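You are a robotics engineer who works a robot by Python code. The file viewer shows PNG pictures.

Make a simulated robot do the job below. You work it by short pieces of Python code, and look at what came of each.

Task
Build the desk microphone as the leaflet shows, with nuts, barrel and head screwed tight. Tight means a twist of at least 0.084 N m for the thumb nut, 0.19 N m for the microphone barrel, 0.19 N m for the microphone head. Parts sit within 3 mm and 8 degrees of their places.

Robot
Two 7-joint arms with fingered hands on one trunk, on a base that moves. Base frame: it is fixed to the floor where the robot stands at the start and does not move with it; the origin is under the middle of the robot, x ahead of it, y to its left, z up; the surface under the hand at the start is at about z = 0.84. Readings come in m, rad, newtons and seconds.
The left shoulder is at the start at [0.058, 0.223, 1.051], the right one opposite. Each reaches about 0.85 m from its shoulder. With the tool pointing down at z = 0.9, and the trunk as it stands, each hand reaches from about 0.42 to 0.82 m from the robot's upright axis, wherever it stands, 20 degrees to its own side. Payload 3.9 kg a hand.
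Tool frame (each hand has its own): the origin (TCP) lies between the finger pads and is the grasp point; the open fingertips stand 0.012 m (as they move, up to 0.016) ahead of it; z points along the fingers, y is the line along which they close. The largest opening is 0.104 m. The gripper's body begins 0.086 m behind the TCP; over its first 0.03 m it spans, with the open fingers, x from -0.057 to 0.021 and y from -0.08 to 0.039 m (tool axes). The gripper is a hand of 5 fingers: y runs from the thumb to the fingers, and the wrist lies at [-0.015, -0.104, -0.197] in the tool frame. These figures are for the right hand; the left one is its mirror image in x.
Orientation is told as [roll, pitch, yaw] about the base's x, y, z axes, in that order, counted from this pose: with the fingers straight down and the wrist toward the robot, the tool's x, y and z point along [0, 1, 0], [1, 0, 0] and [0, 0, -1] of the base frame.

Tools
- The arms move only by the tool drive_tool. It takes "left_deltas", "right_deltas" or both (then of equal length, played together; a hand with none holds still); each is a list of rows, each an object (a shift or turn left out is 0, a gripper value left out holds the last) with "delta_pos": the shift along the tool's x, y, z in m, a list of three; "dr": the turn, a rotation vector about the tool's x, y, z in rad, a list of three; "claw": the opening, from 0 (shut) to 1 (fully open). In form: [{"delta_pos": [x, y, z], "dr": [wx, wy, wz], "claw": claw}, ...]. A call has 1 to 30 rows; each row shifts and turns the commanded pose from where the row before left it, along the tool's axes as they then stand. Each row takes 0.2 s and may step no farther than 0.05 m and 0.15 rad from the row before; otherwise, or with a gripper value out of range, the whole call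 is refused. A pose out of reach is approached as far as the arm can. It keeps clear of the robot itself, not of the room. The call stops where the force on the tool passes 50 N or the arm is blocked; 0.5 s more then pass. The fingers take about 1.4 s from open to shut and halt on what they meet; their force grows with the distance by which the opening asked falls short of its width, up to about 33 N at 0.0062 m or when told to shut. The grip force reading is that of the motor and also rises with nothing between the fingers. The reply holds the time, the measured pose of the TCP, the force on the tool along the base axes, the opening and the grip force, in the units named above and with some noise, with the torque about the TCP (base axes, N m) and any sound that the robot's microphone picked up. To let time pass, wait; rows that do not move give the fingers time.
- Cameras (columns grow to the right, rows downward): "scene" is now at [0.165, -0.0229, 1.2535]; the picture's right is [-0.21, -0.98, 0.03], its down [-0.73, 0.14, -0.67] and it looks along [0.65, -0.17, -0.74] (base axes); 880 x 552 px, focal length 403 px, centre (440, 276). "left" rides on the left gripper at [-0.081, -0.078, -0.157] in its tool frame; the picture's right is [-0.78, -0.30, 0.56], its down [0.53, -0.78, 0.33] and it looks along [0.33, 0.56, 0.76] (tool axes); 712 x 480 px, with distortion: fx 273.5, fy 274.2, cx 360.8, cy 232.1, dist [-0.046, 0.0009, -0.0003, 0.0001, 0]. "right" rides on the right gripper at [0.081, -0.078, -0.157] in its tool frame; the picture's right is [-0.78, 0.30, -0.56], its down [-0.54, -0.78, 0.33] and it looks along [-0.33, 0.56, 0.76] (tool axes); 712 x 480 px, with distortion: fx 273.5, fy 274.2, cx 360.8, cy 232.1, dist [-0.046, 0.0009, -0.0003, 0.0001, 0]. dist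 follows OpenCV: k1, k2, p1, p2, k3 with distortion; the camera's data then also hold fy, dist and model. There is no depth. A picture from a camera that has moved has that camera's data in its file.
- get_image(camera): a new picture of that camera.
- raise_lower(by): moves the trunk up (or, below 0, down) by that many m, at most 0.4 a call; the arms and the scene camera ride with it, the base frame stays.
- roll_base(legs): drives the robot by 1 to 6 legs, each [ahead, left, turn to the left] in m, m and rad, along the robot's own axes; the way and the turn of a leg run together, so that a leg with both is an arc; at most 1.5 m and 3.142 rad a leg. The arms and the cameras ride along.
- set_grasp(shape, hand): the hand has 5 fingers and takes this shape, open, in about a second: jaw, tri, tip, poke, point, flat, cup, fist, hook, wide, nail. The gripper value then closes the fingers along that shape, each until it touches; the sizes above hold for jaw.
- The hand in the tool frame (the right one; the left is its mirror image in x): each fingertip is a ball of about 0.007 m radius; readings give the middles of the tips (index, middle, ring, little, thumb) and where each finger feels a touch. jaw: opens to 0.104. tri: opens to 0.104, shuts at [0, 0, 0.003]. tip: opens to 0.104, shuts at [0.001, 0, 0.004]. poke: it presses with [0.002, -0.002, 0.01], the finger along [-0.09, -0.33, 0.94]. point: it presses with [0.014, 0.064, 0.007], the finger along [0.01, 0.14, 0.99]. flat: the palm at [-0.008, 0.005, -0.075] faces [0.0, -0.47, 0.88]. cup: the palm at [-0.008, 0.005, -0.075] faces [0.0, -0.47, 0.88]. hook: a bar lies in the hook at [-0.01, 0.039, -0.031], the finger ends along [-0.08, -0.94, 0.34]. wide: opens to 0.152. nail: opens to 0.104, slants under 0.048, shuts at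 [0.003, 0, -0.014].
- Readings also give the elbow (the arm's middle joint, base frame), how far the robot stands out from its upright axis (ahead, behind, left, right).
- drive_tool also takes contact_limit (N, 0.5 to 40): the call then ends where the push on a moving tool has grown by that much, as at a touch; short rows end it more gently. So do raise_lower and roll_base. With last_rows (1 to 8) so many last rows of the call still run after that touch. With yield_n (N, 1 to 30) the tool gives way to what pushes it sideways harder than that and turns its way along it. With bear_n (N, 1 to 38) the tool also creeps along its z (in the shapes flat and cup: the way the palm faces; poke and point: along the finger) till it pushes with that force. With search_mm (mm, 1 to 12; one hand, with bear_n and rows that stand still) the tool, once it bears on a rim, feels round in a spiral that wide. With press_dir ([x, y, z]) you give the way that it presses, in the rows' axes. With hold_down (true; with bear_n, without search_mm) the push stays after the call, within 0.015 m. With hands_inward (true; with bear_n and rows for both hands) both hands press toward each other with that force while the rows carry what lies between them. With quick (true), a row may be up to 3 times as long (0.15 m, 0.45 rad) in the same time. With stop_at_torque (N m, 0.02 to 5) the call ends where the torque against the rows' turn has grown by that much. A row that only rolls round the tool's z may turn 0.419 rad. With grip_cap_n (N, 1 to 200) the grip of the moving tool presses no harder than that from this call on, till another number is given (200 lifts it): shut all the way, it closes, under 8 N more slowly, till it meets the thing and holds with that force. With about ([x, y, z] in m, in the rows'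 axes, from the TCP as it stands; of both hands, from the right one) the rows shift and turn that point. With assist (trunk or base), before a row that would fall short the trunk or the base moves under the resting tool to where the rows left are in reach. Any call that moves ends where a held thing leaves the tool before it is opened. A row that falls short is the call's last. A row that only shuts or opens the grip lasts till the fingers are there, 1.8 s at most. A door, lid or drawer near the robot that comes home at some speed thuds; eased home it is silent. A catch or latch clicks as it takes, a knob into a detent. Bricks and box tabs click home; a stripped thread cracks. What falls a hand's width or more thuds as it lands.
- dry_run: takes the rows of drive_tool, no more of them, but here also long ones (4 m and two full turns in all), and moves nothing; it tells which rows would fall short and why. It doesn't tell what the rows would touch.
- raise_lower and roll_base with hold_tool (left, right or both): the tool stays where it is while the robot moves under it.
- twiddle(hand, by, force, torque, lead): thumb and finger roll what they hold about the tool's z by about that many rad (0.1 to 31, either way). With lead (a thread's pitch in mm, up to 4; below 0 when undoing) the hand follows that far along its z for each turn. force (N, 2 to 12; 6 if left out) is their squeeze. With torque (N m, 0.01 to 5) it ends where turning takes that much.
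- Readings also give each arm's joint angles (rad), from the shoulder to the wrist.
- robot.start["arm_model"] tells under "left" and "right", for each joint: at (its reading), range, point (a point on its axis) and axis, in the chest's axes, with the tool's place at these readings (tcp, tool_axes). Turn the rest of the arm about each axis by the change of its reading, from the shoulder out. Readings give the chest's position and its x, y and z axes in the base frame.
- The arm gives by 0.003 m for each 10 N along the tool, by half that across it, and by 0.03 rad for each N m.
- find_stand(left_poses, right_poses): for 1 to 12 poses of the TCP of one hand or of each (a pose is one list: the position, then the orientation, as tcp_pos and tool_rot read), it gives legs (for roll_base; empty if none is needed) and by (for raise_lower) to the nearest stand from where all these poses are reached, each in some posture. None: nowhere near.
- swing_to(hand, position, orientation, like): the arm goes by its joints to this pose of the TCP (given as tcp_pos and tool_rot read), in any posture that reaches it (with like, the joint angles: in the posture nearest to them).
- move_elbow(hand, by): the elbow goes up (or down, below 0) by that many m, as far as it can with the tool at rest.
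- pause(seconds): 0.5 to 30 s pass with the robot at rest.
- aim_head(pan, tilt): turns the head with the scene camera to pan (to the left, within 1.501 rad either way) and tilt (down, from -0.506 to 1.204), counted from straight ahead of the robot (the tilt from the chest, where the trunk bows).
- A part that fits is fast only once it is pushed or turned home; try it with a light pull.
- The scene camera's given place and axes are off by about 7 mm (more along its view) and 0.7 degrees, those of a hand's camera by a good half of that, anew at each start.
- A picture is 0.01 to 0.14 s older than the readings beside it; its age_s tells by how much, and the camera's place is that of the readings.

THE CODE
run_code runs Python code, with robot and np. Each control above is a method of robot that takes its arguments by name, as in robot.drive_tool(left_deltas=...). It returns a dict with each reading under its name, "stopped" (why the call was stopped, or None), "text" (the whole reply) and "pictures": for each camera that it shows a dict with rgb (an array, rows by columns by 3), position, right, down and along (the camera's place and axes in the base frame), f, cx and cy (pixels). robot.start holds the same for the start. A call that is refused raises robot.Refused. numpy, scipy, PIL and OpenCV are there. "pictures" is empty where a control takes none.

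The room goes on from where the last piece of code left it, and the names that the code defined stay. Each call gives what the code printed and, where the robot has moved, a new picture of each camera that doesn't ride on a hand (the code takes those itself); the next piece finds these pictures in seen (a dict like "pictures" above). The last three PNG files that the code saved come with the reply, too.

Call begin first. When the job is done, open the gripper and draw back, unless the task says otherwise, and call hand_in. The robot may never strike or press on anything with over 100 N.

Request:
begin()

```text
The code runs in /workdir/runs/start0.
time: 0.0
left_tcp_pos: [0.4987, -0.0735, 1.1162]
left_tool_rot: [0.001, 0.002, 0.001]
left_contact_force: [0.4, -0.5, -0.1]
left_ft_torque: [0.0, 0.03, -0.01]
left_grip_width: 0.1036
left_finger_force: 0.0
left_shape: jaw
left_fingertips: [[-0.0063, 0.0586, 0.0032], [0.0107, 0.0591, 0.0037], [0.0275, 0.0602, -0.0002], [0.0429, 0.057, -0.0186], [-0.0005, -0.0591, 0.002]]
left_joint angles: [2.005, -0.031, -1.012, 1.391, 1.045, -2.012, 1.194]
left_elbow: [0.3736, 0.1987, 1.1457]
right_tcp_pos: [0.4427, -0.4144, 1.0798]
right_tool_rot: [0.001, 0.001, -0.001]
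right_contact_force: [-0.3, 0.4, 0.0]
right_ft_torque: [0.02, 0.01, 0.01]
right_grip_width: 0.1037
right_finger_force: 0.2
right_shape: jaw
right_fingertips: [[0.0065, 0.0575, 0.0027], [-0.0108, 0.0587, 0.0044], [-0.0282, 0.0587, 0.0003], [-0.0433, 0.0571, -0.0194], [0.0, -0.0575, 0.002]]
right_joint angles: [0.276, 1.979, 0.319, 1.841, 1.854, -1.243, 0.396]
right_elbow: [0.061, -0.5199, 1.189]
trunk travel left (down, up): [-0.175, 0.216]
robot x, y, heading: [-0.0019, 0.001, -0.002]
stands out: [0.575, 0.424, 0.283, 0.599]
chest position: [0.0201, -0.0031, 1.0564]
chest axes: [[0.9858, 0.0004, -0.1679], [0.0, 1.0, 0.0023], [0.1679, -0.0023, 0.9858]]
head pan, tilt: [-0.218, 0.672]
at 0 s; pictures: scene
```

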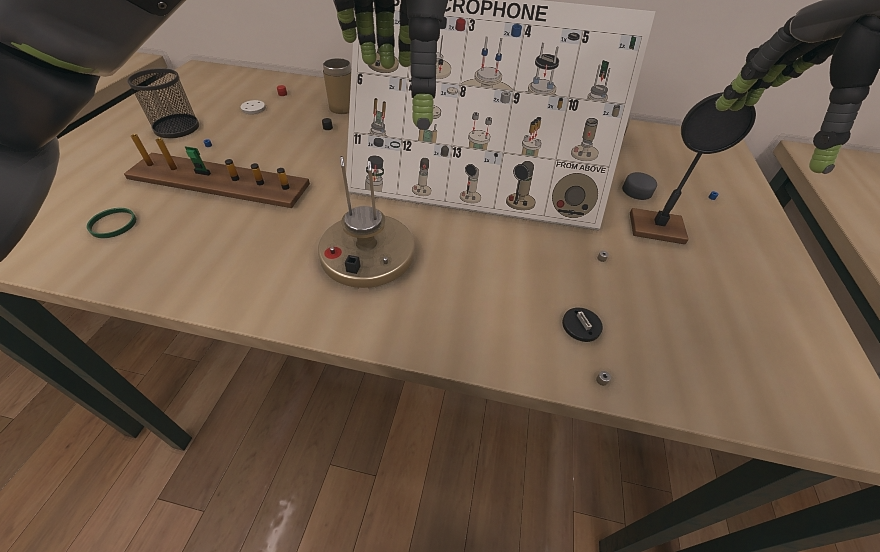

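```python
from PIL import Image
import cv2, json
print(robot.start.keys())
print(robot.start['arm_model'])
p=robot.start['pictures']['scene']
print({k:v for k,v in p.items() if k!='rgb'})
def save(rgb,name,box=None,s=1):
    im=Image.fromarray(np.asarray(rgb).astype(np.uint8))
    if box: im=im.crop(box)
    if s!=1: im=im.resize((int(im.width*s),int(im.height*s)),Image.LANCZOS)
    im.save(name)
save(p['rgb'],'a.png',(330,0,670,240),4)
l=robot.get_image(camera='left'); r=robot.get_image(camera='right')
print(l.keys()); print({k:v for k,v in l['pictures']['left'].items() if k!='rgb'})
save(l['pictures']['left']['rgb'],'l.png',s=2); save(r['pictures']['right']['rgb'],'r.png',s=2)
```

```text
dict_keys(['stopped', 'text', 'time', 'left_tcp_pos', 'left_tool_rot', 'left_contact_force', 'left_ft_torque', 'left_grip_width', 'left_finger_force', 'left_shape', 'left_fingertips', 'left_joint angles', 'left_elbow', 'right_tcp_pos', 'right_tool_rot', 'right_contact_force', 'right_ft_torque', 'right_grip_width', 'right_finger_force', 'right_shape', 'right_fingertips', 'right_joint angles', 'right_elbow', 'trunk travel left (down, up)', 'robot x, y, heading', 'stands out', 'chest position', 'chest axes', 'head pan, tilt', 'pictures', 'arm_model'])
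{'left': {'at': [2.00573, -0.03159, -1.01299, 1.39015, 1.04598, -2.01167, 1.19311], 'range': [[-1.15192, 2.96706], [-0.40143, 2.56563], [-2.56563, 2.56563], [0.03491, 2.51327], [-2.86234, 2.86234], [-2.00713, 2.00713], [-3.00197, 3.00197]], 'point': [[0.0385, 0.156, 0.0001], [0.0385, 0.2255, -0.0001], [0.1276, 0.2224, 0.0415], [0.3303, 0.1984, 0.1477], [0.3412, 0.1196, 0.2065], [0.3244, -0.0528, 0.3172], [0.3644, -0.0529, 0.2795]], 'axis': [[-0.0004, -1.0, 0.0023], [-0.4226, 0.0022, 0.9063], [-0.9058, 0.031, -0.4225], [0.3432, -0.5309, -0.7748], [0.0815, 0.8387, -0.5385], [-0.6378, -0.3713, -0.6748], [-0.7274, 0.0025, 0.6862]], 'slides': [False, False, False, False, False, False, False], 'tcp': [0.4605, -0.0685, 0.1404], 'tool_axes': [[0.0, 1.0, -0.0037], [0.9858, 0.0006, 0.168], [0.168, -0.0036, -0.9858]]}, 'right': {'at': [0.27506, 1.97973, 0.31922, 1.84132, 1.85389, -1.2432, 0.39549], 'range': [[-1.15192, 2.96706], [-0.40143, 2.56563], [-2.56563, 2.56563], [0.03491, 2.51327], [-2.86234, 2.86234], [-2.00713, 2.00713], [-3.00197, 3.00197]], 'point': [[0.0384, -0.1511, 0.0008], [0.0384, -0.2206, 0.0009], [0.0277, -0.3107, 0.0388], [0.0194, -0.5184, 0.1377], [0.1024, -0.5, 0.188], [0.2739, -0.4247, 0.273], [0.3139, -0.4248, 0.2353]], 'axis': [[-0.0004, -1.0, 0.0023], [-0.962, -0.0002, -0.2729], [-0.1089, -0.9166, 0.3847], [-0.5394, 0.3795, 0.7516], [0.8337, 0.366, 0.4135], [0.2641, -0.9219, 0.2835], [0.7274, -0.0026, -0.6862]], 'slides': [False, False, False, False, False, False, False], 'tcp': [0.41, -0.4104, 0.096], 'tool_axes': [[0.0003, 1.0, -0.0035], [0.9858, 0.0003, 0.1679], [0.1679, -0.0035, -0.9858]]}}
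{'position': array([ 0.165 , -0.0229,  1.2535]), 'right': array([-0.213 , -0.9764,  0.034 ]), 'down': array([-0.731 ,  0.1362, -0.6687]), 'along': array([ 0.6483, -0.1673, -0.7428]), 'f': 403.0, 'cx': 440.0, 'cy': 276.0, 'age_s': 0.028}
dict_keys(['stopped', 'text', 'taken', 'pictures'])
{'position': array([ 0.4211, -0.155 ,  1.272 ]), 'right': array([-0.295 , -0.7765, -0.5568]), 'down': array([-0.7785,  0.5332, -0.3312]), 'along': array([ 0.554 ,  0.3357, -0.7618]), 'f': 273.5, 'cx': 360.8, 'cy': 232.1, 'fy': 274.2, 'dist': array([-0.046 ,  0.0009, -0.0003,  0.0001,  0.    ]), 'model': 'radial', 'age_s': 0.042}
at 0 s; pictures: a.png, l.png, r.png
```

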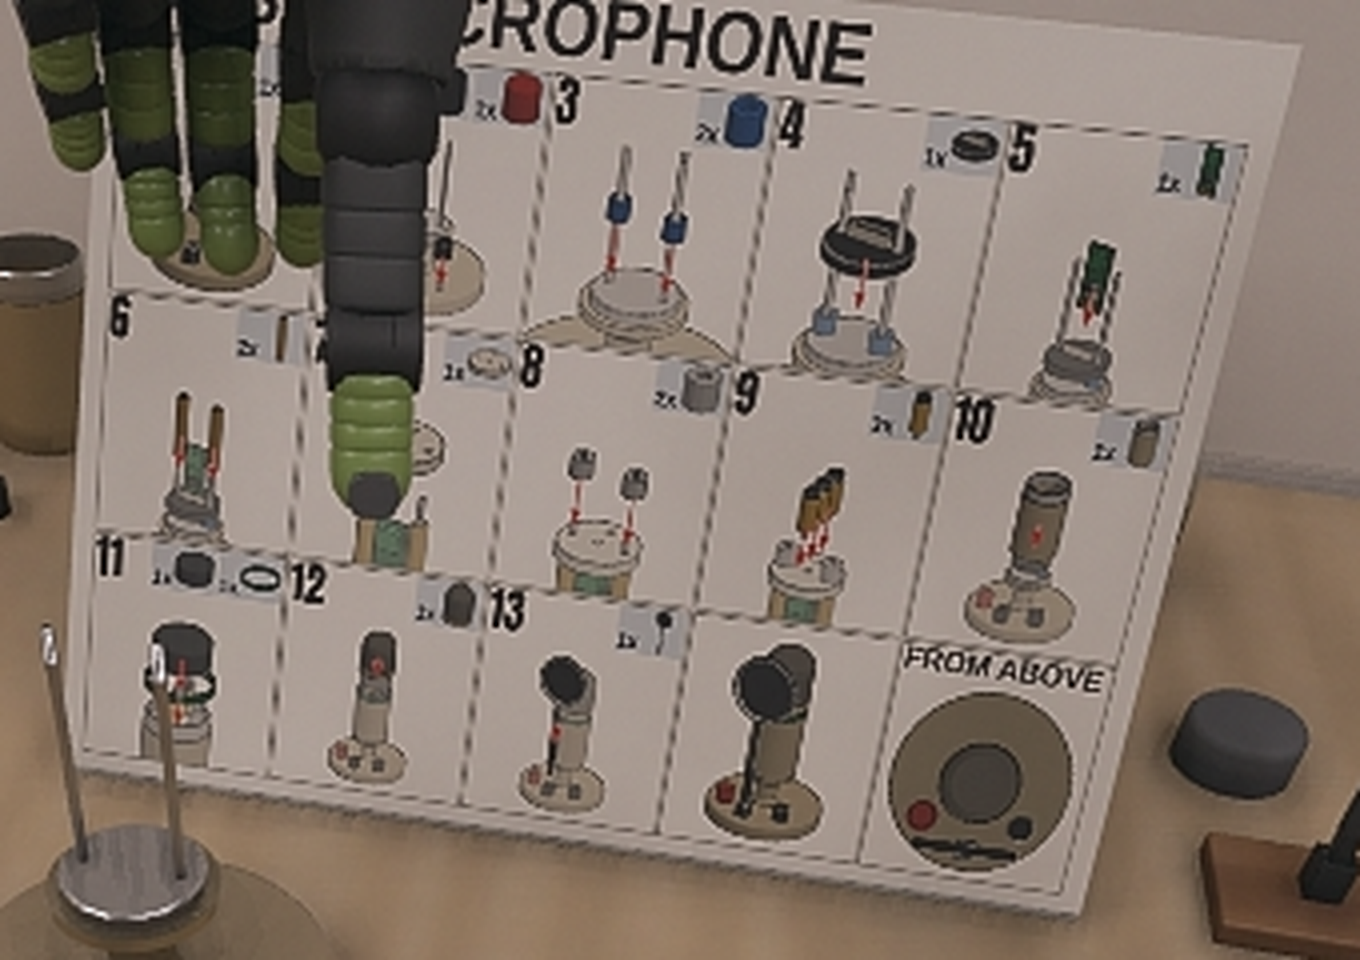

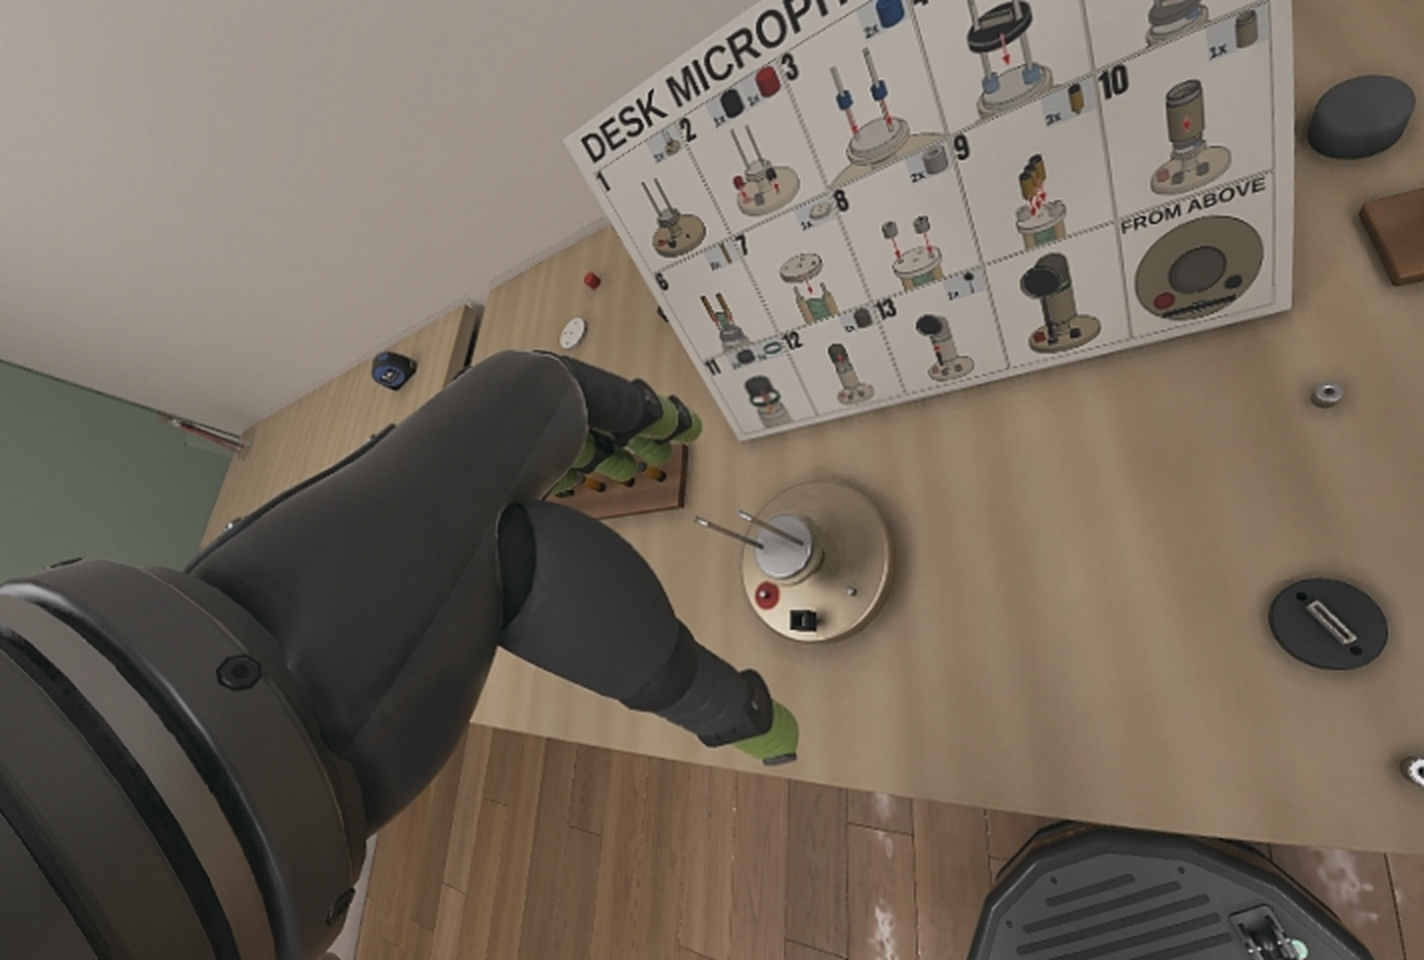

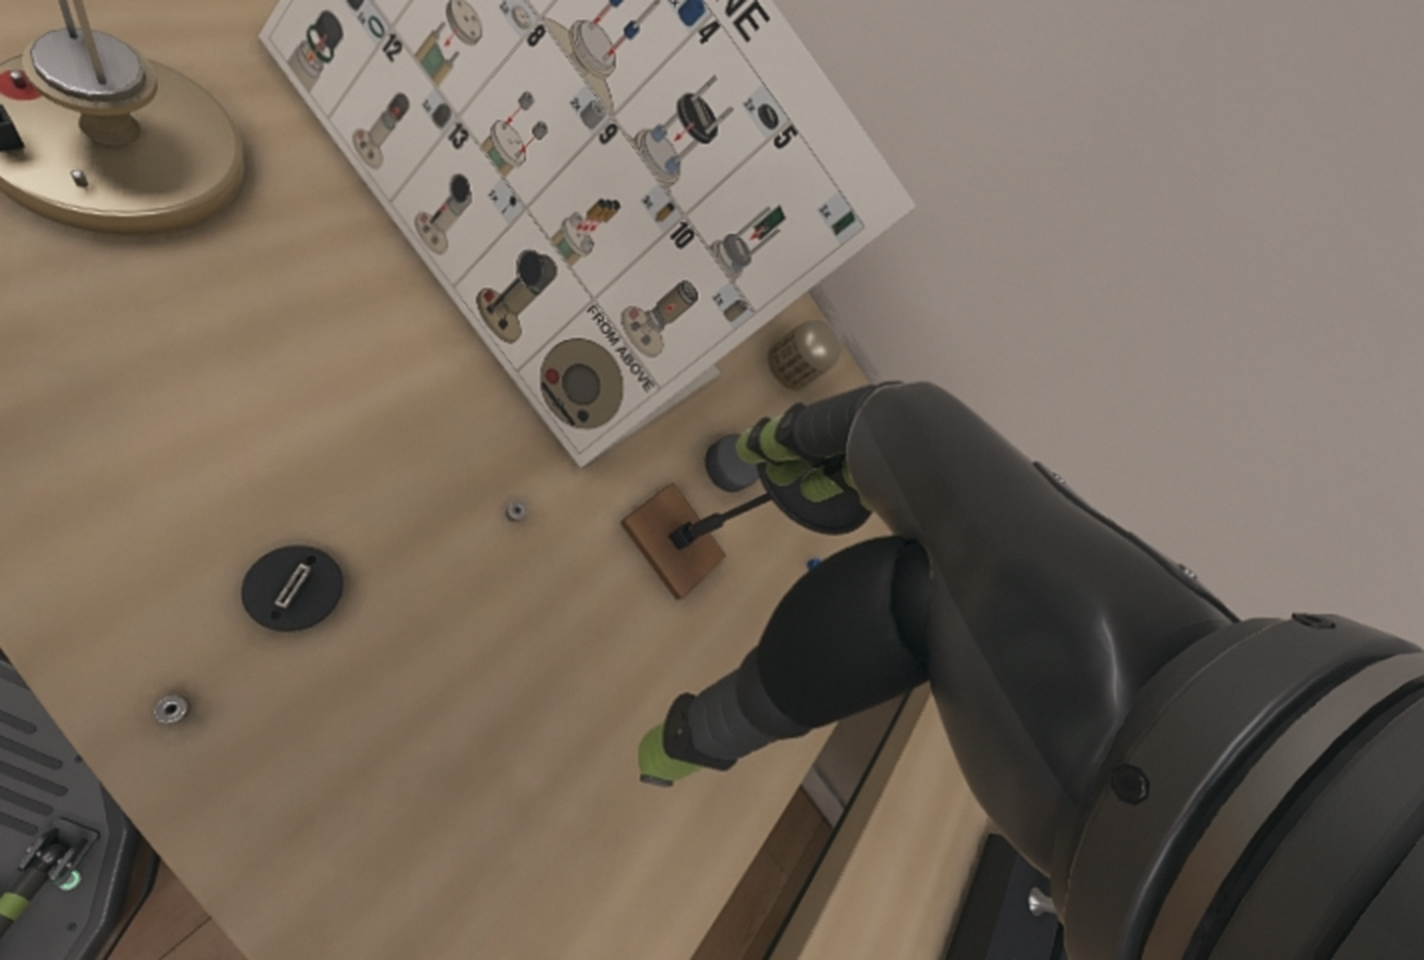

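```python
open('h.py','w').write('''
import numpy as np, cv2
from PIL import Image, ImageDraw
from scipy.spatial.transform import Rotation as Rot
R0=np.array([[0,1,0],[1,0,0],[0,0,-1.]]).T
def rpy2R(r): return Rot.from_euler('xyz',r).as_matrix()@R0
def R2rpy(R): return Rot.from_matrix(R@R0.T).as_euler('xyz')
def Rz(a): return Rot.from_rotvec([0,0,a]).as_matrix()
def Rv(v): return Rot.from_rotvec(v).as_matrix()
def ray(p,u,v):
    fx=p['f']; fy=p.get('fy',fx)
    if 'dist' in p and p['dist'] is not None:
        K=np.array([[fx,0,p['cx']],[0,fy,p['cy']],[0,0,1]])
        x,y=cv2.undistortPoints(np.array([[[u,v]]],float),K,np.array(p['dist'],float))[0,0]
    else: x=(u-p['cx'])/fx; y=(v-p['cy'])/fy
    d=np.array(p['along'])+x*np.array(p['right'])+y*np.array(p['down'])
    return np.array(p['position']),d/np.linalg.norm(d)
def onz(p,u,v,z):
    o,d=ray(p,u,v); return o+d*(z-o[2])/d[2]
def proj(p,X):
    X=np.atleast_2d(X)-np.array(p['position'])
    c=np.stack([X@p['right'],X@p['down'],X@p['along']],1)
    x=c[:,0]/c[:,2]; y=c[:,1]/c[:,2]
    fx=p['f']; fy=p.get('fy',fx)
    if 'dist' in p and p['dist'] is not None:
        k1,k2,p1,p2,k3=p['dist']; r2=x*x+y*y; g=1+k1*r2+k2*r2*r2+k3*r2**3
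        x,y=x*g+2*p1*x*y+p2*(r2+2*x*x), y*g+p1*(r2+2*y*y)+2*p2*x*y
    o=np.stack([fx*x+p['cx'],fy*y+p['cy']],1)
    return o[0] if len(o)==1 else o
def tri(obs):
    A=np.zeros((3,3)); b=np.zeros(3)
    rs=[ray(*o) for o in obs]
    for o,d in rs:
        M=np.eye(3)-np.outer(d,d); A+=M; b+=M@o
    X=np.linalg.solve(A,b)
    return X,[float(np.round(np.linalg.norm(np.cross(X-o,d)),4)) for o,d in rs]
def crop(p,box,s,grid=True,marks=None,gain=1.0):
    rgb=p['rgb'] if isinstance(p,dict) else p
    box=[int(round(b)) for b in box]
    a=np.asarray(rgb).astype(float)
    if gain!=1: a=255*(a/255)**(1/gain)
    im=Image.fromarray(a.clip(0,255).astype(np.uint8)).crop(box)
    im=im.resize((int(im.width*s),int(im.height*s)),Image.BICUBIC)
    d=ImageDraw.Draw(im)
    if grid:
        st=10 if s>=5 else (20 if s>=2.5 else 50)
        for u in range((box[0]//st+1)*st,box[2],st):
            x=(u-box[0]+.5)*s; d.line([x,0,x,7],fill=(255,255,0)); d.text((x-8,8),str(u),fill=(255,255,0))
        for v in range((box[1]//st+1)*st,box[3],st):
            y=(v-box[1]+.5)*s; d.line([0,y,7,y],fill=(255,255,0)); d.text((9,y-5),str(v),fill=(255,255,0))
    if marks is not None:
        for m in marks:
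            x=(m[0]-box[0]+.5)*s; y=(m[1]-box[1]+.5)*s
            d.ellipse([x-1.5,y-1.5,x+1.5,y+1.5],fill=(0,255,255))
    return im
def tile(ims,name,cols=2):
    w=max(i.width for i in ims); h=max(i.height for i in ims); n=len(ims); rows=(n+cols-1)//cols
    o=Image.new('RGB',(w*min(cols,n),h*rows))
    for k,i in enumerate(ims): o.paste(i,((k%cols)*w,(k//cols)*h))
    o.save(name)
''')
exec(open('h.py').read())
np.set_printoptions(precision=4,suppress=True,linewidth=160)
S0=robot.start['pictures']['scene']; L0=l['pictures']['left']; RR0=r['pictures']['right']
print(tri([(S0,582,322),(L0,664,311),(RR0,146,294)]))
print(tri([(S0,604,377),(RR0,85,354)]))
print(tri([(S0,602,256),(L0,663,196),(RR0,258,255)]))
for n,(u,v) in dict(base=(366,255),ring=(112,223),rackL=(126,178),rackR=(305,195),basket=(175,125),wdisc=(253,107),red=(282,93),black=(327,127),blue1=(208,145),barrel=(339,107),foam=(640,191),pop=(660,228),blue2=(713,197),leafL=(349,195),leafR=(600,228),edge1=(0,290),edge2=(879,470)).items():
    print(n,onz(S0,u,v,0.84))
tile([crop(S0,(100,40,380,240),5)],'a.png'); tile([crop(S0,(540,80,780,400),4)],'b.png')
```

```text
(array([ 0.4101, -0.2773,  0.8401]), [0.0052, 0.0027, 0.0067])
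(array([ 0.3337, -0.2677,  0.8442]), [0.0048, 0.0048])
(array([ 0.5216, -0.3658,  0.8327]), [0.0047, 0.0013, 0.0056])
base [ 0.585  -0.0201  0.84  ]
ring [0.721  0.3463 0.84  ]
rackL [0.8411 0.359  0.84  ]
rackR [0.7432 0.0654 0.84  ]
basket [1.0186 0.3176 0.84  ]
wdisc [1.0762 0.1748 0.84  ]
red [1.1371 0.1175 0.84  ]
black [0.9659 0.023  0.84  ]
blue1 [0.9302 0.243  0.84  ]
barrel [ 1.0503 -0.0051  0.84  ]
foam [ 0.6576 -0.5041  0.84  ]
pop [ 0.5621 -0.4826  0.84  ]
blue2 [ 0.6197 -0.6238  0.84  ]
leafL [ 0.731  -0.0056  0.84  ]
leafR [ 0.5792 -0.3864  0.84  ]
edge1 [0.6054 0.4423 0.84  ]
edge2 [ 0.1909 -0.4918  0.84  ]
at 0 s; pictures: a.png, b.png
```

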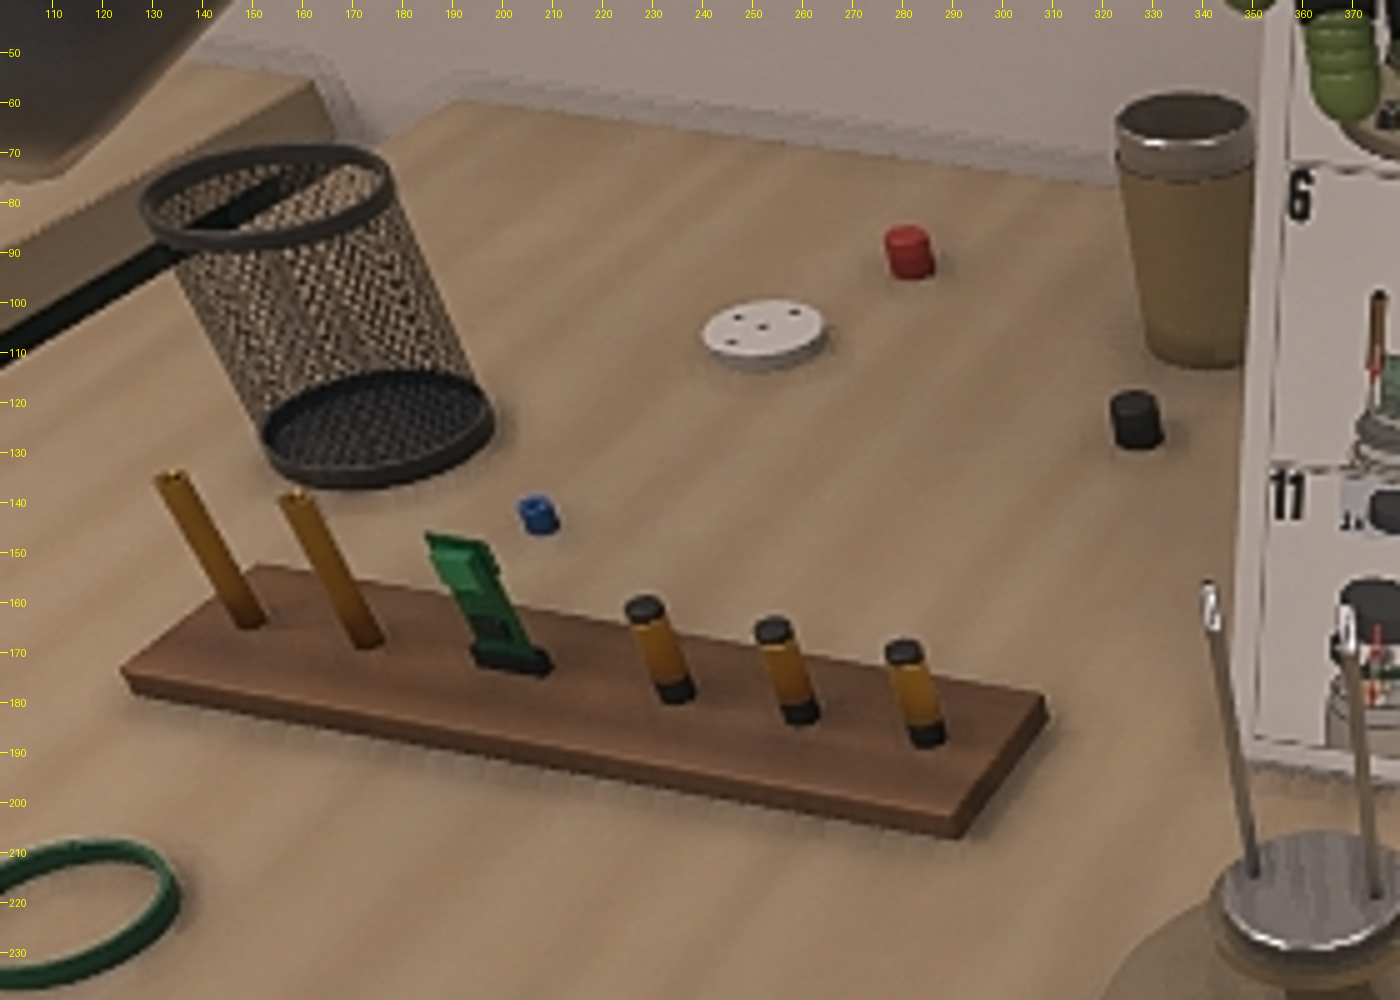

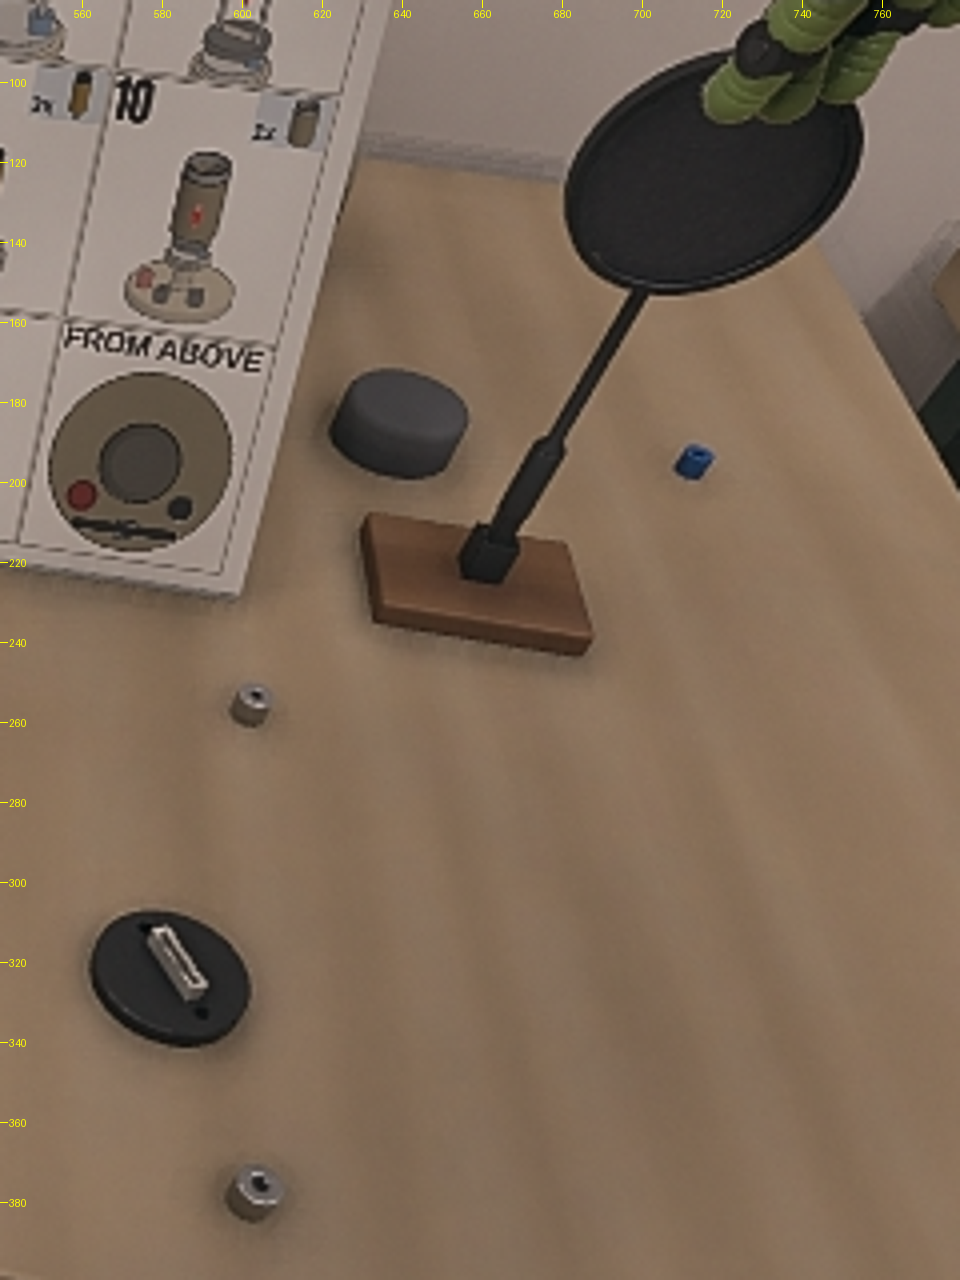

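```python
open('m.py','w').write('''
ST={}
def upd(r):
    ST.update({k:v for k,v in r.items() if k not in('pictures',)})
    return r
def rd(t=0.5): return upd(robot.pause(seconds=t))
def pos(h): return np.array(ST[h+'_tcp_pos'],float)
def rot(h): return rpy2R(ST[h+'_tool_rot'])
def brief(h,r=None):
    r=r or ST
    print(h[0].upper(),'t=%.0f'%r['time'],'p',np.round(r[h+'_tcp_pos'],4),'rpy',np.round(r[h+'_tool_rot'],3),'F',r[h+'_contact_force'],'T',r[h+'_ft_torque'],'w',r[h+'_grip_width'],'g',r[h+'_finger_force'],'| stop:',r.get('stopped'))
def mkrows(p0,Ra,p1,Rb,step=0.04,rstep=0.12,claw=None,nmin=1):
    rv=Rot.from_matrix(Ra.T@Rb).as_rotvec()
    n=max(nmin,int(np.ceil(np.linalg.norm(p1-p0)/step)),int(np.ceil(np.linalg.norm(rv)/rstep)))
    rows=[]; R=Ra.copy()
    for i in range(n):
        row={'delta_pos':[float(x) for x in R.T@((p1-p0)/n)],'dr':[float(x) for x in rv/n]}
        if claw is not None: row['claw']=float(claw)
        rows.append(row); R=R@Rv(rv/n)
    return rows
def drive(h,rows,**kw):
    return upd(robot.drive_tool(**{h+'_deltas':rows},**kw))
def dry(h,p1,R=None):
    R=rot(h) if R is None else R
    rows=mkrows(pos(h),rot(h),np.array(p1,float),R,0.06,0.2)
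    return robot.dry_run(**{h+'_deltas':rows[:30]})['text']
def goto(h,p1=None,R=None,claw=None,step=0.04,rstep=0.12,say=True,**kw):
    p1=pos(h) if p1 is None else np.array(p1,float)
    R=rot(h) if R is None else R
    rows=mkrows(pos(h),rot(h),p1,R,step,rstep,claw)
    for i in range(0,len(rows),30):
        r=drive(h,rows[i:i+30],**kw)
        if r['stopped']: break
    e=np.linalg.norm(pos(h)-p1); a=np.linalg.norm(Rot.from_matrix(rot(h).T@R).as_rotvec())
    if say or r['stopped'] or e>0.004: brief(h); 
    if e>0.004 or a>0.03: print('  off by %.4f m %.3f rad'%(e,a))
    return r
def shift(h,d,step=0.04,claw=None,**kw):
    rows=mkrows(np.zeros(3),rot(h),np.array(d,float),rot(h),step,0.12,claw)
    return drive(h,rows,**kw)
def extra(r):
    ks=[k for k in r if k not in('pictures','text')]
    return [l for l in r['text'].split('\\n') if l.split(':')[0] not in BASEKEYS]
PICS={}
def pic(c,name=None):
    p=robot.get_image(camera=c)['pictures'][c]; p=dict(p); p['cam']=c
    if c!='scene': p['tcp']=pos(c); p['R']=rot(c)
    if name: PICS[name]=p
    return p
''')
exec(open('m.py').read())
BASEKEYS=set(robot.start.keys())
for i in range(4):
    r=rd(); print(r['left_tcp_pos'],r['left_tool_rot'],r['robot x, y, heading'],r['left_contact_force'])
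print(r['text'])
TH=-0.418
U=np.array([np.cos(TH),np.sin(TH),0]); V=np.array([-np.sin(TH),np.cos(TH),0]); Z=np.array([0,0,1.])
print(dry('left',[0.5,0.2,1.12]))
```

```text
[0.5001, -0.073, 1.1163] [0.001, 0.003, 0.001] [-0.0019, 0.001, -0.002] [-0.9, -0.8, 0.5]
[0.4999, -0.0731, 1.1164] [0.001, 0.002, 0.001] [-0.0019, 0.001, -0.002] [0.2, 0.7, -0.1]
[0.4999, -0.0731, 1.1164] [0.001, 0.002, 0.001] [-0.0019, 0.001, -0.002] [-0.6, 0.0, 0.8]
[0.4999, -0.0731, 1.1164] [0.001, 0.002, 0.001] [-0.0019, 0.001, -0.002] [-0.7, -0.4, -0.3]
time: 2.0
left_tcp_pos: [0.4999, -0.0731, 1.1164]
left_tool_rot: [0.001, 0.002, 0.001]
left_contact_force: [-0.7, -0.4, -0.3]
left_mean force: [0.37, -0.01, 0.04]
left_ft_torque: [0.0, 0.02, 0.01]
left_grip_width: 0.1036
left_finger_force: 0.1
left_shape: jaw
left_fingertips: [[-0.0063, 0.0586, 0.0032], [0.0107, 0.0591, 0.0037], [0.0275, 0.0602, -0.0002], [0.0429, 0.057, -0.0186], [-0.0005, -0.0591, 0.002]]
left_joint angles: [2.005, -0.031, -1.014, 1.388, 1.045, -2.011, 1.19]
left_elbow: [0.3736, 0.1987, 1.1457]
right_tcp_pos: [0.4411, -0.415, 1.0772]
right_tool_rot: [0.001, 0.001, -0.001]
right_contact_force: [0.1, -0.9, -0.1]
right_mean force: [-0.19, -0.1, 0.27]
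right_ft_torque: [-0.01, 0.04, 0.0]
right_grip_width: 0.1037
right_finger_force: 0.1
right_shape: jaw
right_fingertips: [[0.0065, 0.0575, 0.0027], [-0.0108, 0.0587, 0.0044], [-0.0282, 0.0587, 0.0003], [-0.0433, 0.0571, -0.0194], [0.0, -0.0575, 0.002]]
right_joint angles: [0.274, 1.979, 0.319, 1.841, 1.855, -1.244, 0.396]
right_elbow: [0.061, -0.5199, 1.189]
trunk travel left (down, up): [-0.175, 0.216]
robot x, y, heading: [-0.0019, 0.001, -0.002]
stands out: [0.575, 0.424, 0.283, 0.599]
chest position: [0.0201, -0.0031, 1.0564]
chest axes: [[0.9858, 0.0004, -0.1679], [0.0, 1.0, 0.0023], [0.1679, -0.0023, 0.9858]]
head pan, tilt: [-0.218, 0.672]
every row is in reach
left fingertips at the last pose, as now bent (base frame): [[0.556, 0.195, 1.118], [0.557, 0.212, 1.117], [0.558, 0.229, 1.121], [0.555, 0.244, 1.14], [0.439, 0.201, 1.119]]
at 2 s; pictures: scene
```

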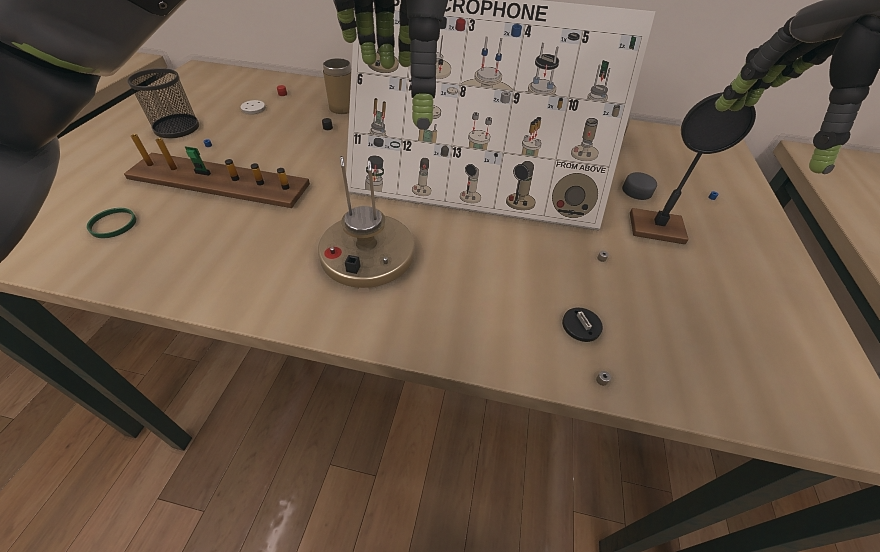

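```python
print(tri([(S0,349,195),(L0,371,220),(RR0,130,19)]))
print(tri([(S0,600,228),(L0,645,154),(RR0,291,233)]))
print(tri([(S0,655,11),(RR0,457,103)]))
print(tri([(S0,342,158),(L0,349,259)]),tri([(S0,369,162),(L0,371,256)]))
goto('left',[0.5,0.2,1.14])
r=upd(robot.aim_head(pan=-0.3,tilt=0.45))
p=pic('scene','s1')
tile([crop(p,(290,80,660,350),3.8,grid=False)],'a.png')
```

```text
(array([ 0.7464, -0.0003,  0.833 ]), [0.006, 0.0071, 0.0012])
(array([ 0.5813, -0.3926,  0.8321]), [0.0044, 0.0022, 0.0049])
(array([ 0.7385, -0.4629,  1.0914]), [0.0012, 0.0012])
(array([ 0.5953, -0.0065,  0.9947]), [0.0031, 0.0031]) (array([ 0.582 , -0.0367,  0.9941]), [0.0026, 0.0026])
L t=4 p [0.4974 0.2019 1.1375] rpy [0.001 0.002 0.001] F [-1.0, 0.6, 0.2] T [0.01, -0.02, -0.02] w 0.1039 g 0.0 | stop: None
  off by 0.0041 m 0.000 rad
at 6 s; pictures: scene, a.png
```

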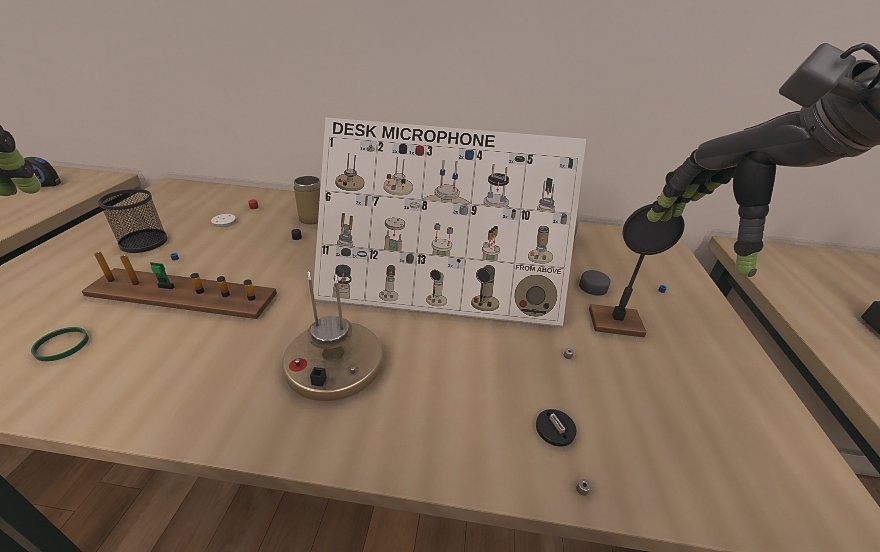

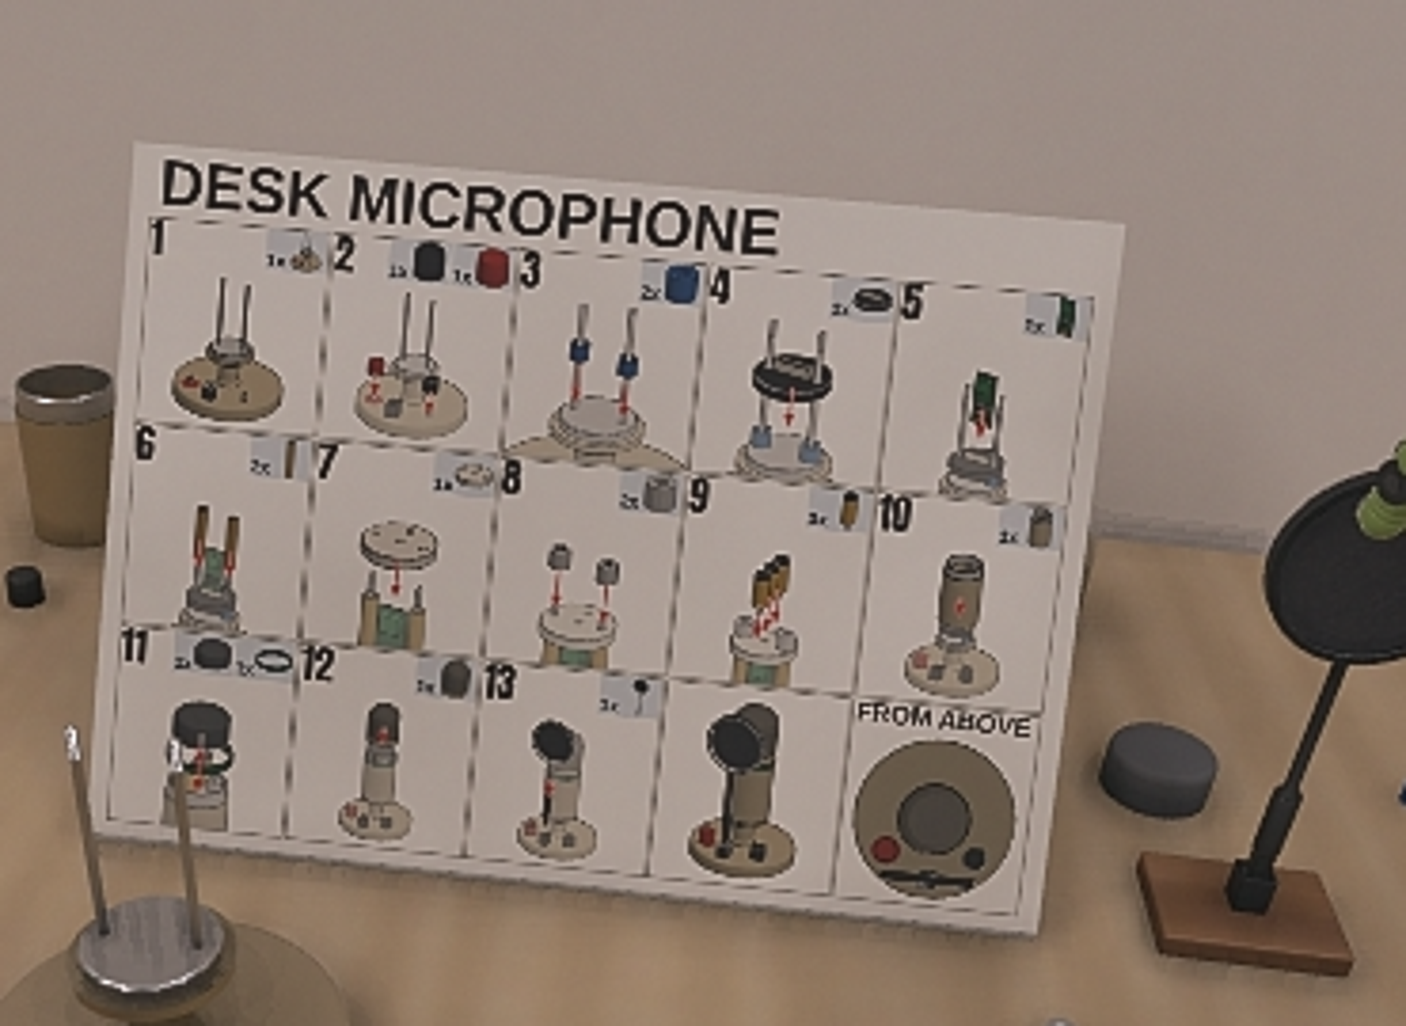

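```python
rd(); brief('left')
def base(): return np.array(ST['robot x, y, heading'])
def rollto(u,v,hd=None,**kw):
    hd=TH if hd is None else hd
    b=base(); t=(u*U+v*V)[:2]-b[:2]
    c,s=np.cos(b[2]),np.sin(b[2]); dh=hd-b[2]
    legs=[]
    if abs(dh)>0.03:
        legs.append([0,0,float(dh)]); c,s=np.cos(hd),np.sin(hd); dh=0
    legs.append([float(c*t[0]+s*t[1]),float(-s*t[0]+c*t[1]),float(dh)])
    r=upd(robot.roll_base(legs=legs,**kw)); b=base()
    print('base uv',np.round([b[:2]@U[:2],b[:2]@V[:2],b[2]],4),r['stopped'],extra(r)); return r
def uv(p): return np.array([p@U,p@V,p[2]])
def W(u,v,z): return u*U+v*V+z*Z
goto('right',[0.42,-0.33,1.15])
rollto(0.0,0.13)
r=upd(robot.aim_head(pan=0,tilt=0.5))
brief('left');brief('right'); print(ST['chest position'],ST['stands out'])
```

```text
L t=6 p [0.4975 0.2017 1.1374] rpy [0.001 0.002 0.001] F [0.1, -0.1, -0.2] T [0.02, -0.01, -0.03] w 0.1039 g 0.1 | stop: None
R t=8 p [ 0.4193 -0.3295  1.1518] rpy [ 0.001  0.001 -0.001] F [1.0, 0.4, 0.4] T [0.0, 0.01, 0.0] w 0.1037 g 0.1 | stop: None
base uv [-0.001  0.134 -0.402] None []
L t=12 p [0.5893 0.1101 1.1378] rpy [ 0.003  0.001 -0.401] F [0.1, -0.3, 0.3] T [0.01, 0.0, 0.04] w 0.1039 g 0.0 | stop: None
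R t=12 p [ 0.3093 -0.3478  1.1512] rpy [ 0.001  0.002 -0.399] F [0.1, 0.7, -0.3] T [-0.01, 0.01, 0.01] w 0.1037 g 0.0 | stop: None
[0.0711, 0.1119, 1.0587] [0.573, 0.424, 0.515, 0.56]
at 12 s; pictures: scene
```

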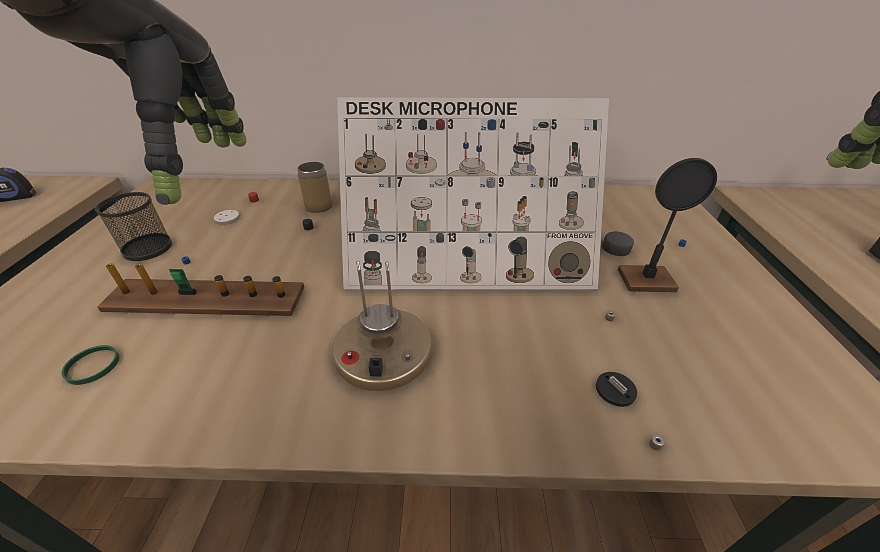

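```python
CAM={}
for c,p in (('left',L0),('right',RR0)):
    Rt=rpy2R(robot.start[c+'_tool_rot']); t=np.array(robot.start[c+'_tcp_pos'])
    CAM[c]=dict(t=Rt.T@(p['position']-t),R=Rt.T@np.stack([p['right'],p['down'],p['along']],1))
    print(c,CAM[c])
def lookpose(h,cpos,along,Rref):
    a0=Rref@CAM[h]['R'][:,2]; along=np.array(along)/np.linalg.norm(along)
    ax=np.cross(a0,along); ang=np.arcsin(min(1,np.linalg.norm(ax)))
    R=Rv(ax/np.linalg.norm(ax)*ang)@Rref
    return np.array(cpos)-R@CAM[h]['t'],R
def Rdown(yaw): return rpy2R([0,0,TH+yaw])
nrm=W(-0.83,0,0.56)
def leaf(v,s): return W(0.686+0.56*s,v,0.835+0.83*s)
p1,R1=lookpose('right',leaf(-0.02,0.16)+0.28*nrm,-nrm,Rdown(0.3))
print(uv(p1),R2rpy(R1))
tips=np.array(ST['right_fingertips']); print([round(float((p1+R1@t-leaf(0,0))@nrm),3) for t in tips])
print(dry('right',p1,R1))
```

```text
left {'t': array([-0.0813, -0.078 , -0.1557]), 'R': array([[-0.7768,  0.5336,  0.3344],
       [-0.2947, -0.7773,  0.5559],
       [ 0.5566,  0.3333,  0.761 ]])}
right {'t': array([ 0.0796, -0.0783, -0.1571]), 'R': array([[-0.7759, -0.5358, -0.333 ],
       [ 0.2978, -0.7764,  0.5555],
       [-0.5561,  0.3318,  0.762 ]])}
[ 0.6873 -0.0445  0.9989] [-0.0205 -0.2971  0.016 ]
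[0.059, 0.051, 0.048, 0.059, 0.121]
every row is in reach
right fingertips at the last pose, as now bent (base frame): [[0.667, -0.313, 1.013], [0.668, -0.33, 1.013], [0.667, -0.347, 1.017], [0.66, -0.362, 1.035], [0.555, -0.32, 0.98]]
at 12 s; pictures: scene
```

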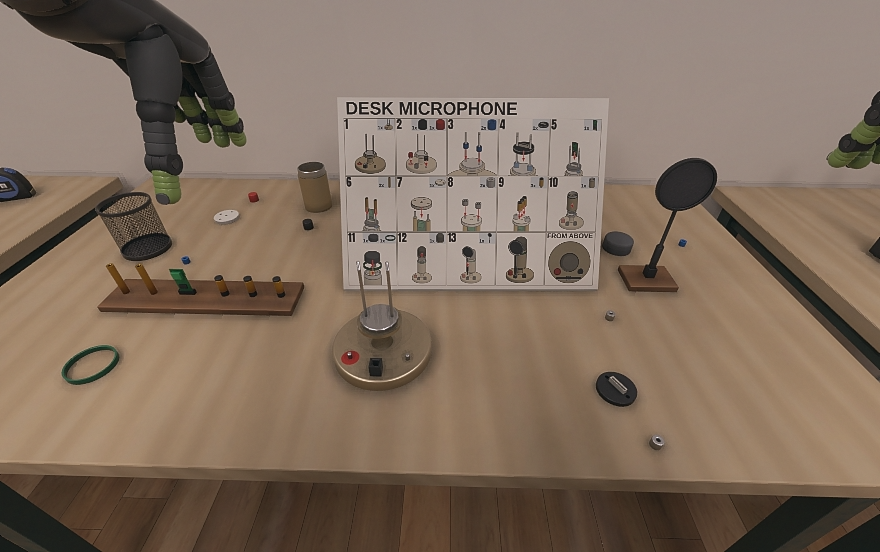

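```python
upd(robot.set_grasp(shape='fist',hand='right'))
def avgpic(c,n=3,name=None):
    ps=[pic(c) for i in range(n)]
    p=ps[-1]; p['rgb']=np.mean([q['rgb'].astype(float) for q in ps],0).round().astype(np.uint8)
    if name: PICS[name]=p
    return p
def rect(p,O,ex,ey,w,h,res):
    gx,gy=np.meshgrid(np.arange(int(w/res))*res,np.arange(int(h/res))*res)
    X=O+gx.reshape(-1,1)*ex+gy.reshape(-1,1)*ey
    q=proj(p,X).astype(np.float32)
    return cv2.remap(np.asarray(p['rgb']).astype(np.uint8),q[:,0].reshape(gx.shape),q[:,1].reshape(gx.shape),cv2.INTER_CUBIC)
goto('right',W(0.5,-0.05,1.12),R1)
p1,R1=lookpose('right',leaf(-0.04,0.15)+0.255*nrm,-nrm,Rdown(0.3))
goto('right',p1,R1); rd()
p=avgpic('right',name='lf1')
def leafim(p,v0,v1,s0,s1,res=0.00025): 
    a=rect(p,leaf(v0,s1),-V,-W(0.56,0,0.83),v0-v1,s1-s0,res).astype(float)
    return Image.fromarray((a*1.35).clip(0,255).astype(np.uint8))
leafim(p,0.23,-0.13,0.0,0.28).save('a.png')
```

```text
R t=15 p [ 0.4372 -0.2463  1.1211] rpy [-0.021 -0.295  0.019] F [-0.1, 1.0, 0.0] T [0.01, 0.01, 0.0] w 0.0 g 0.2 | stop: None
R t=17 p [ 0.6164 -0.346   0.977 ] rpy [-0.018 -0.296  0.02 ] F [-0.4, -0.2, 0.0] T [0.03, 0.04, 0.0] w 0.0 g 0.1 | stop: None
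at 18 s; pictures: scene, a.png
```

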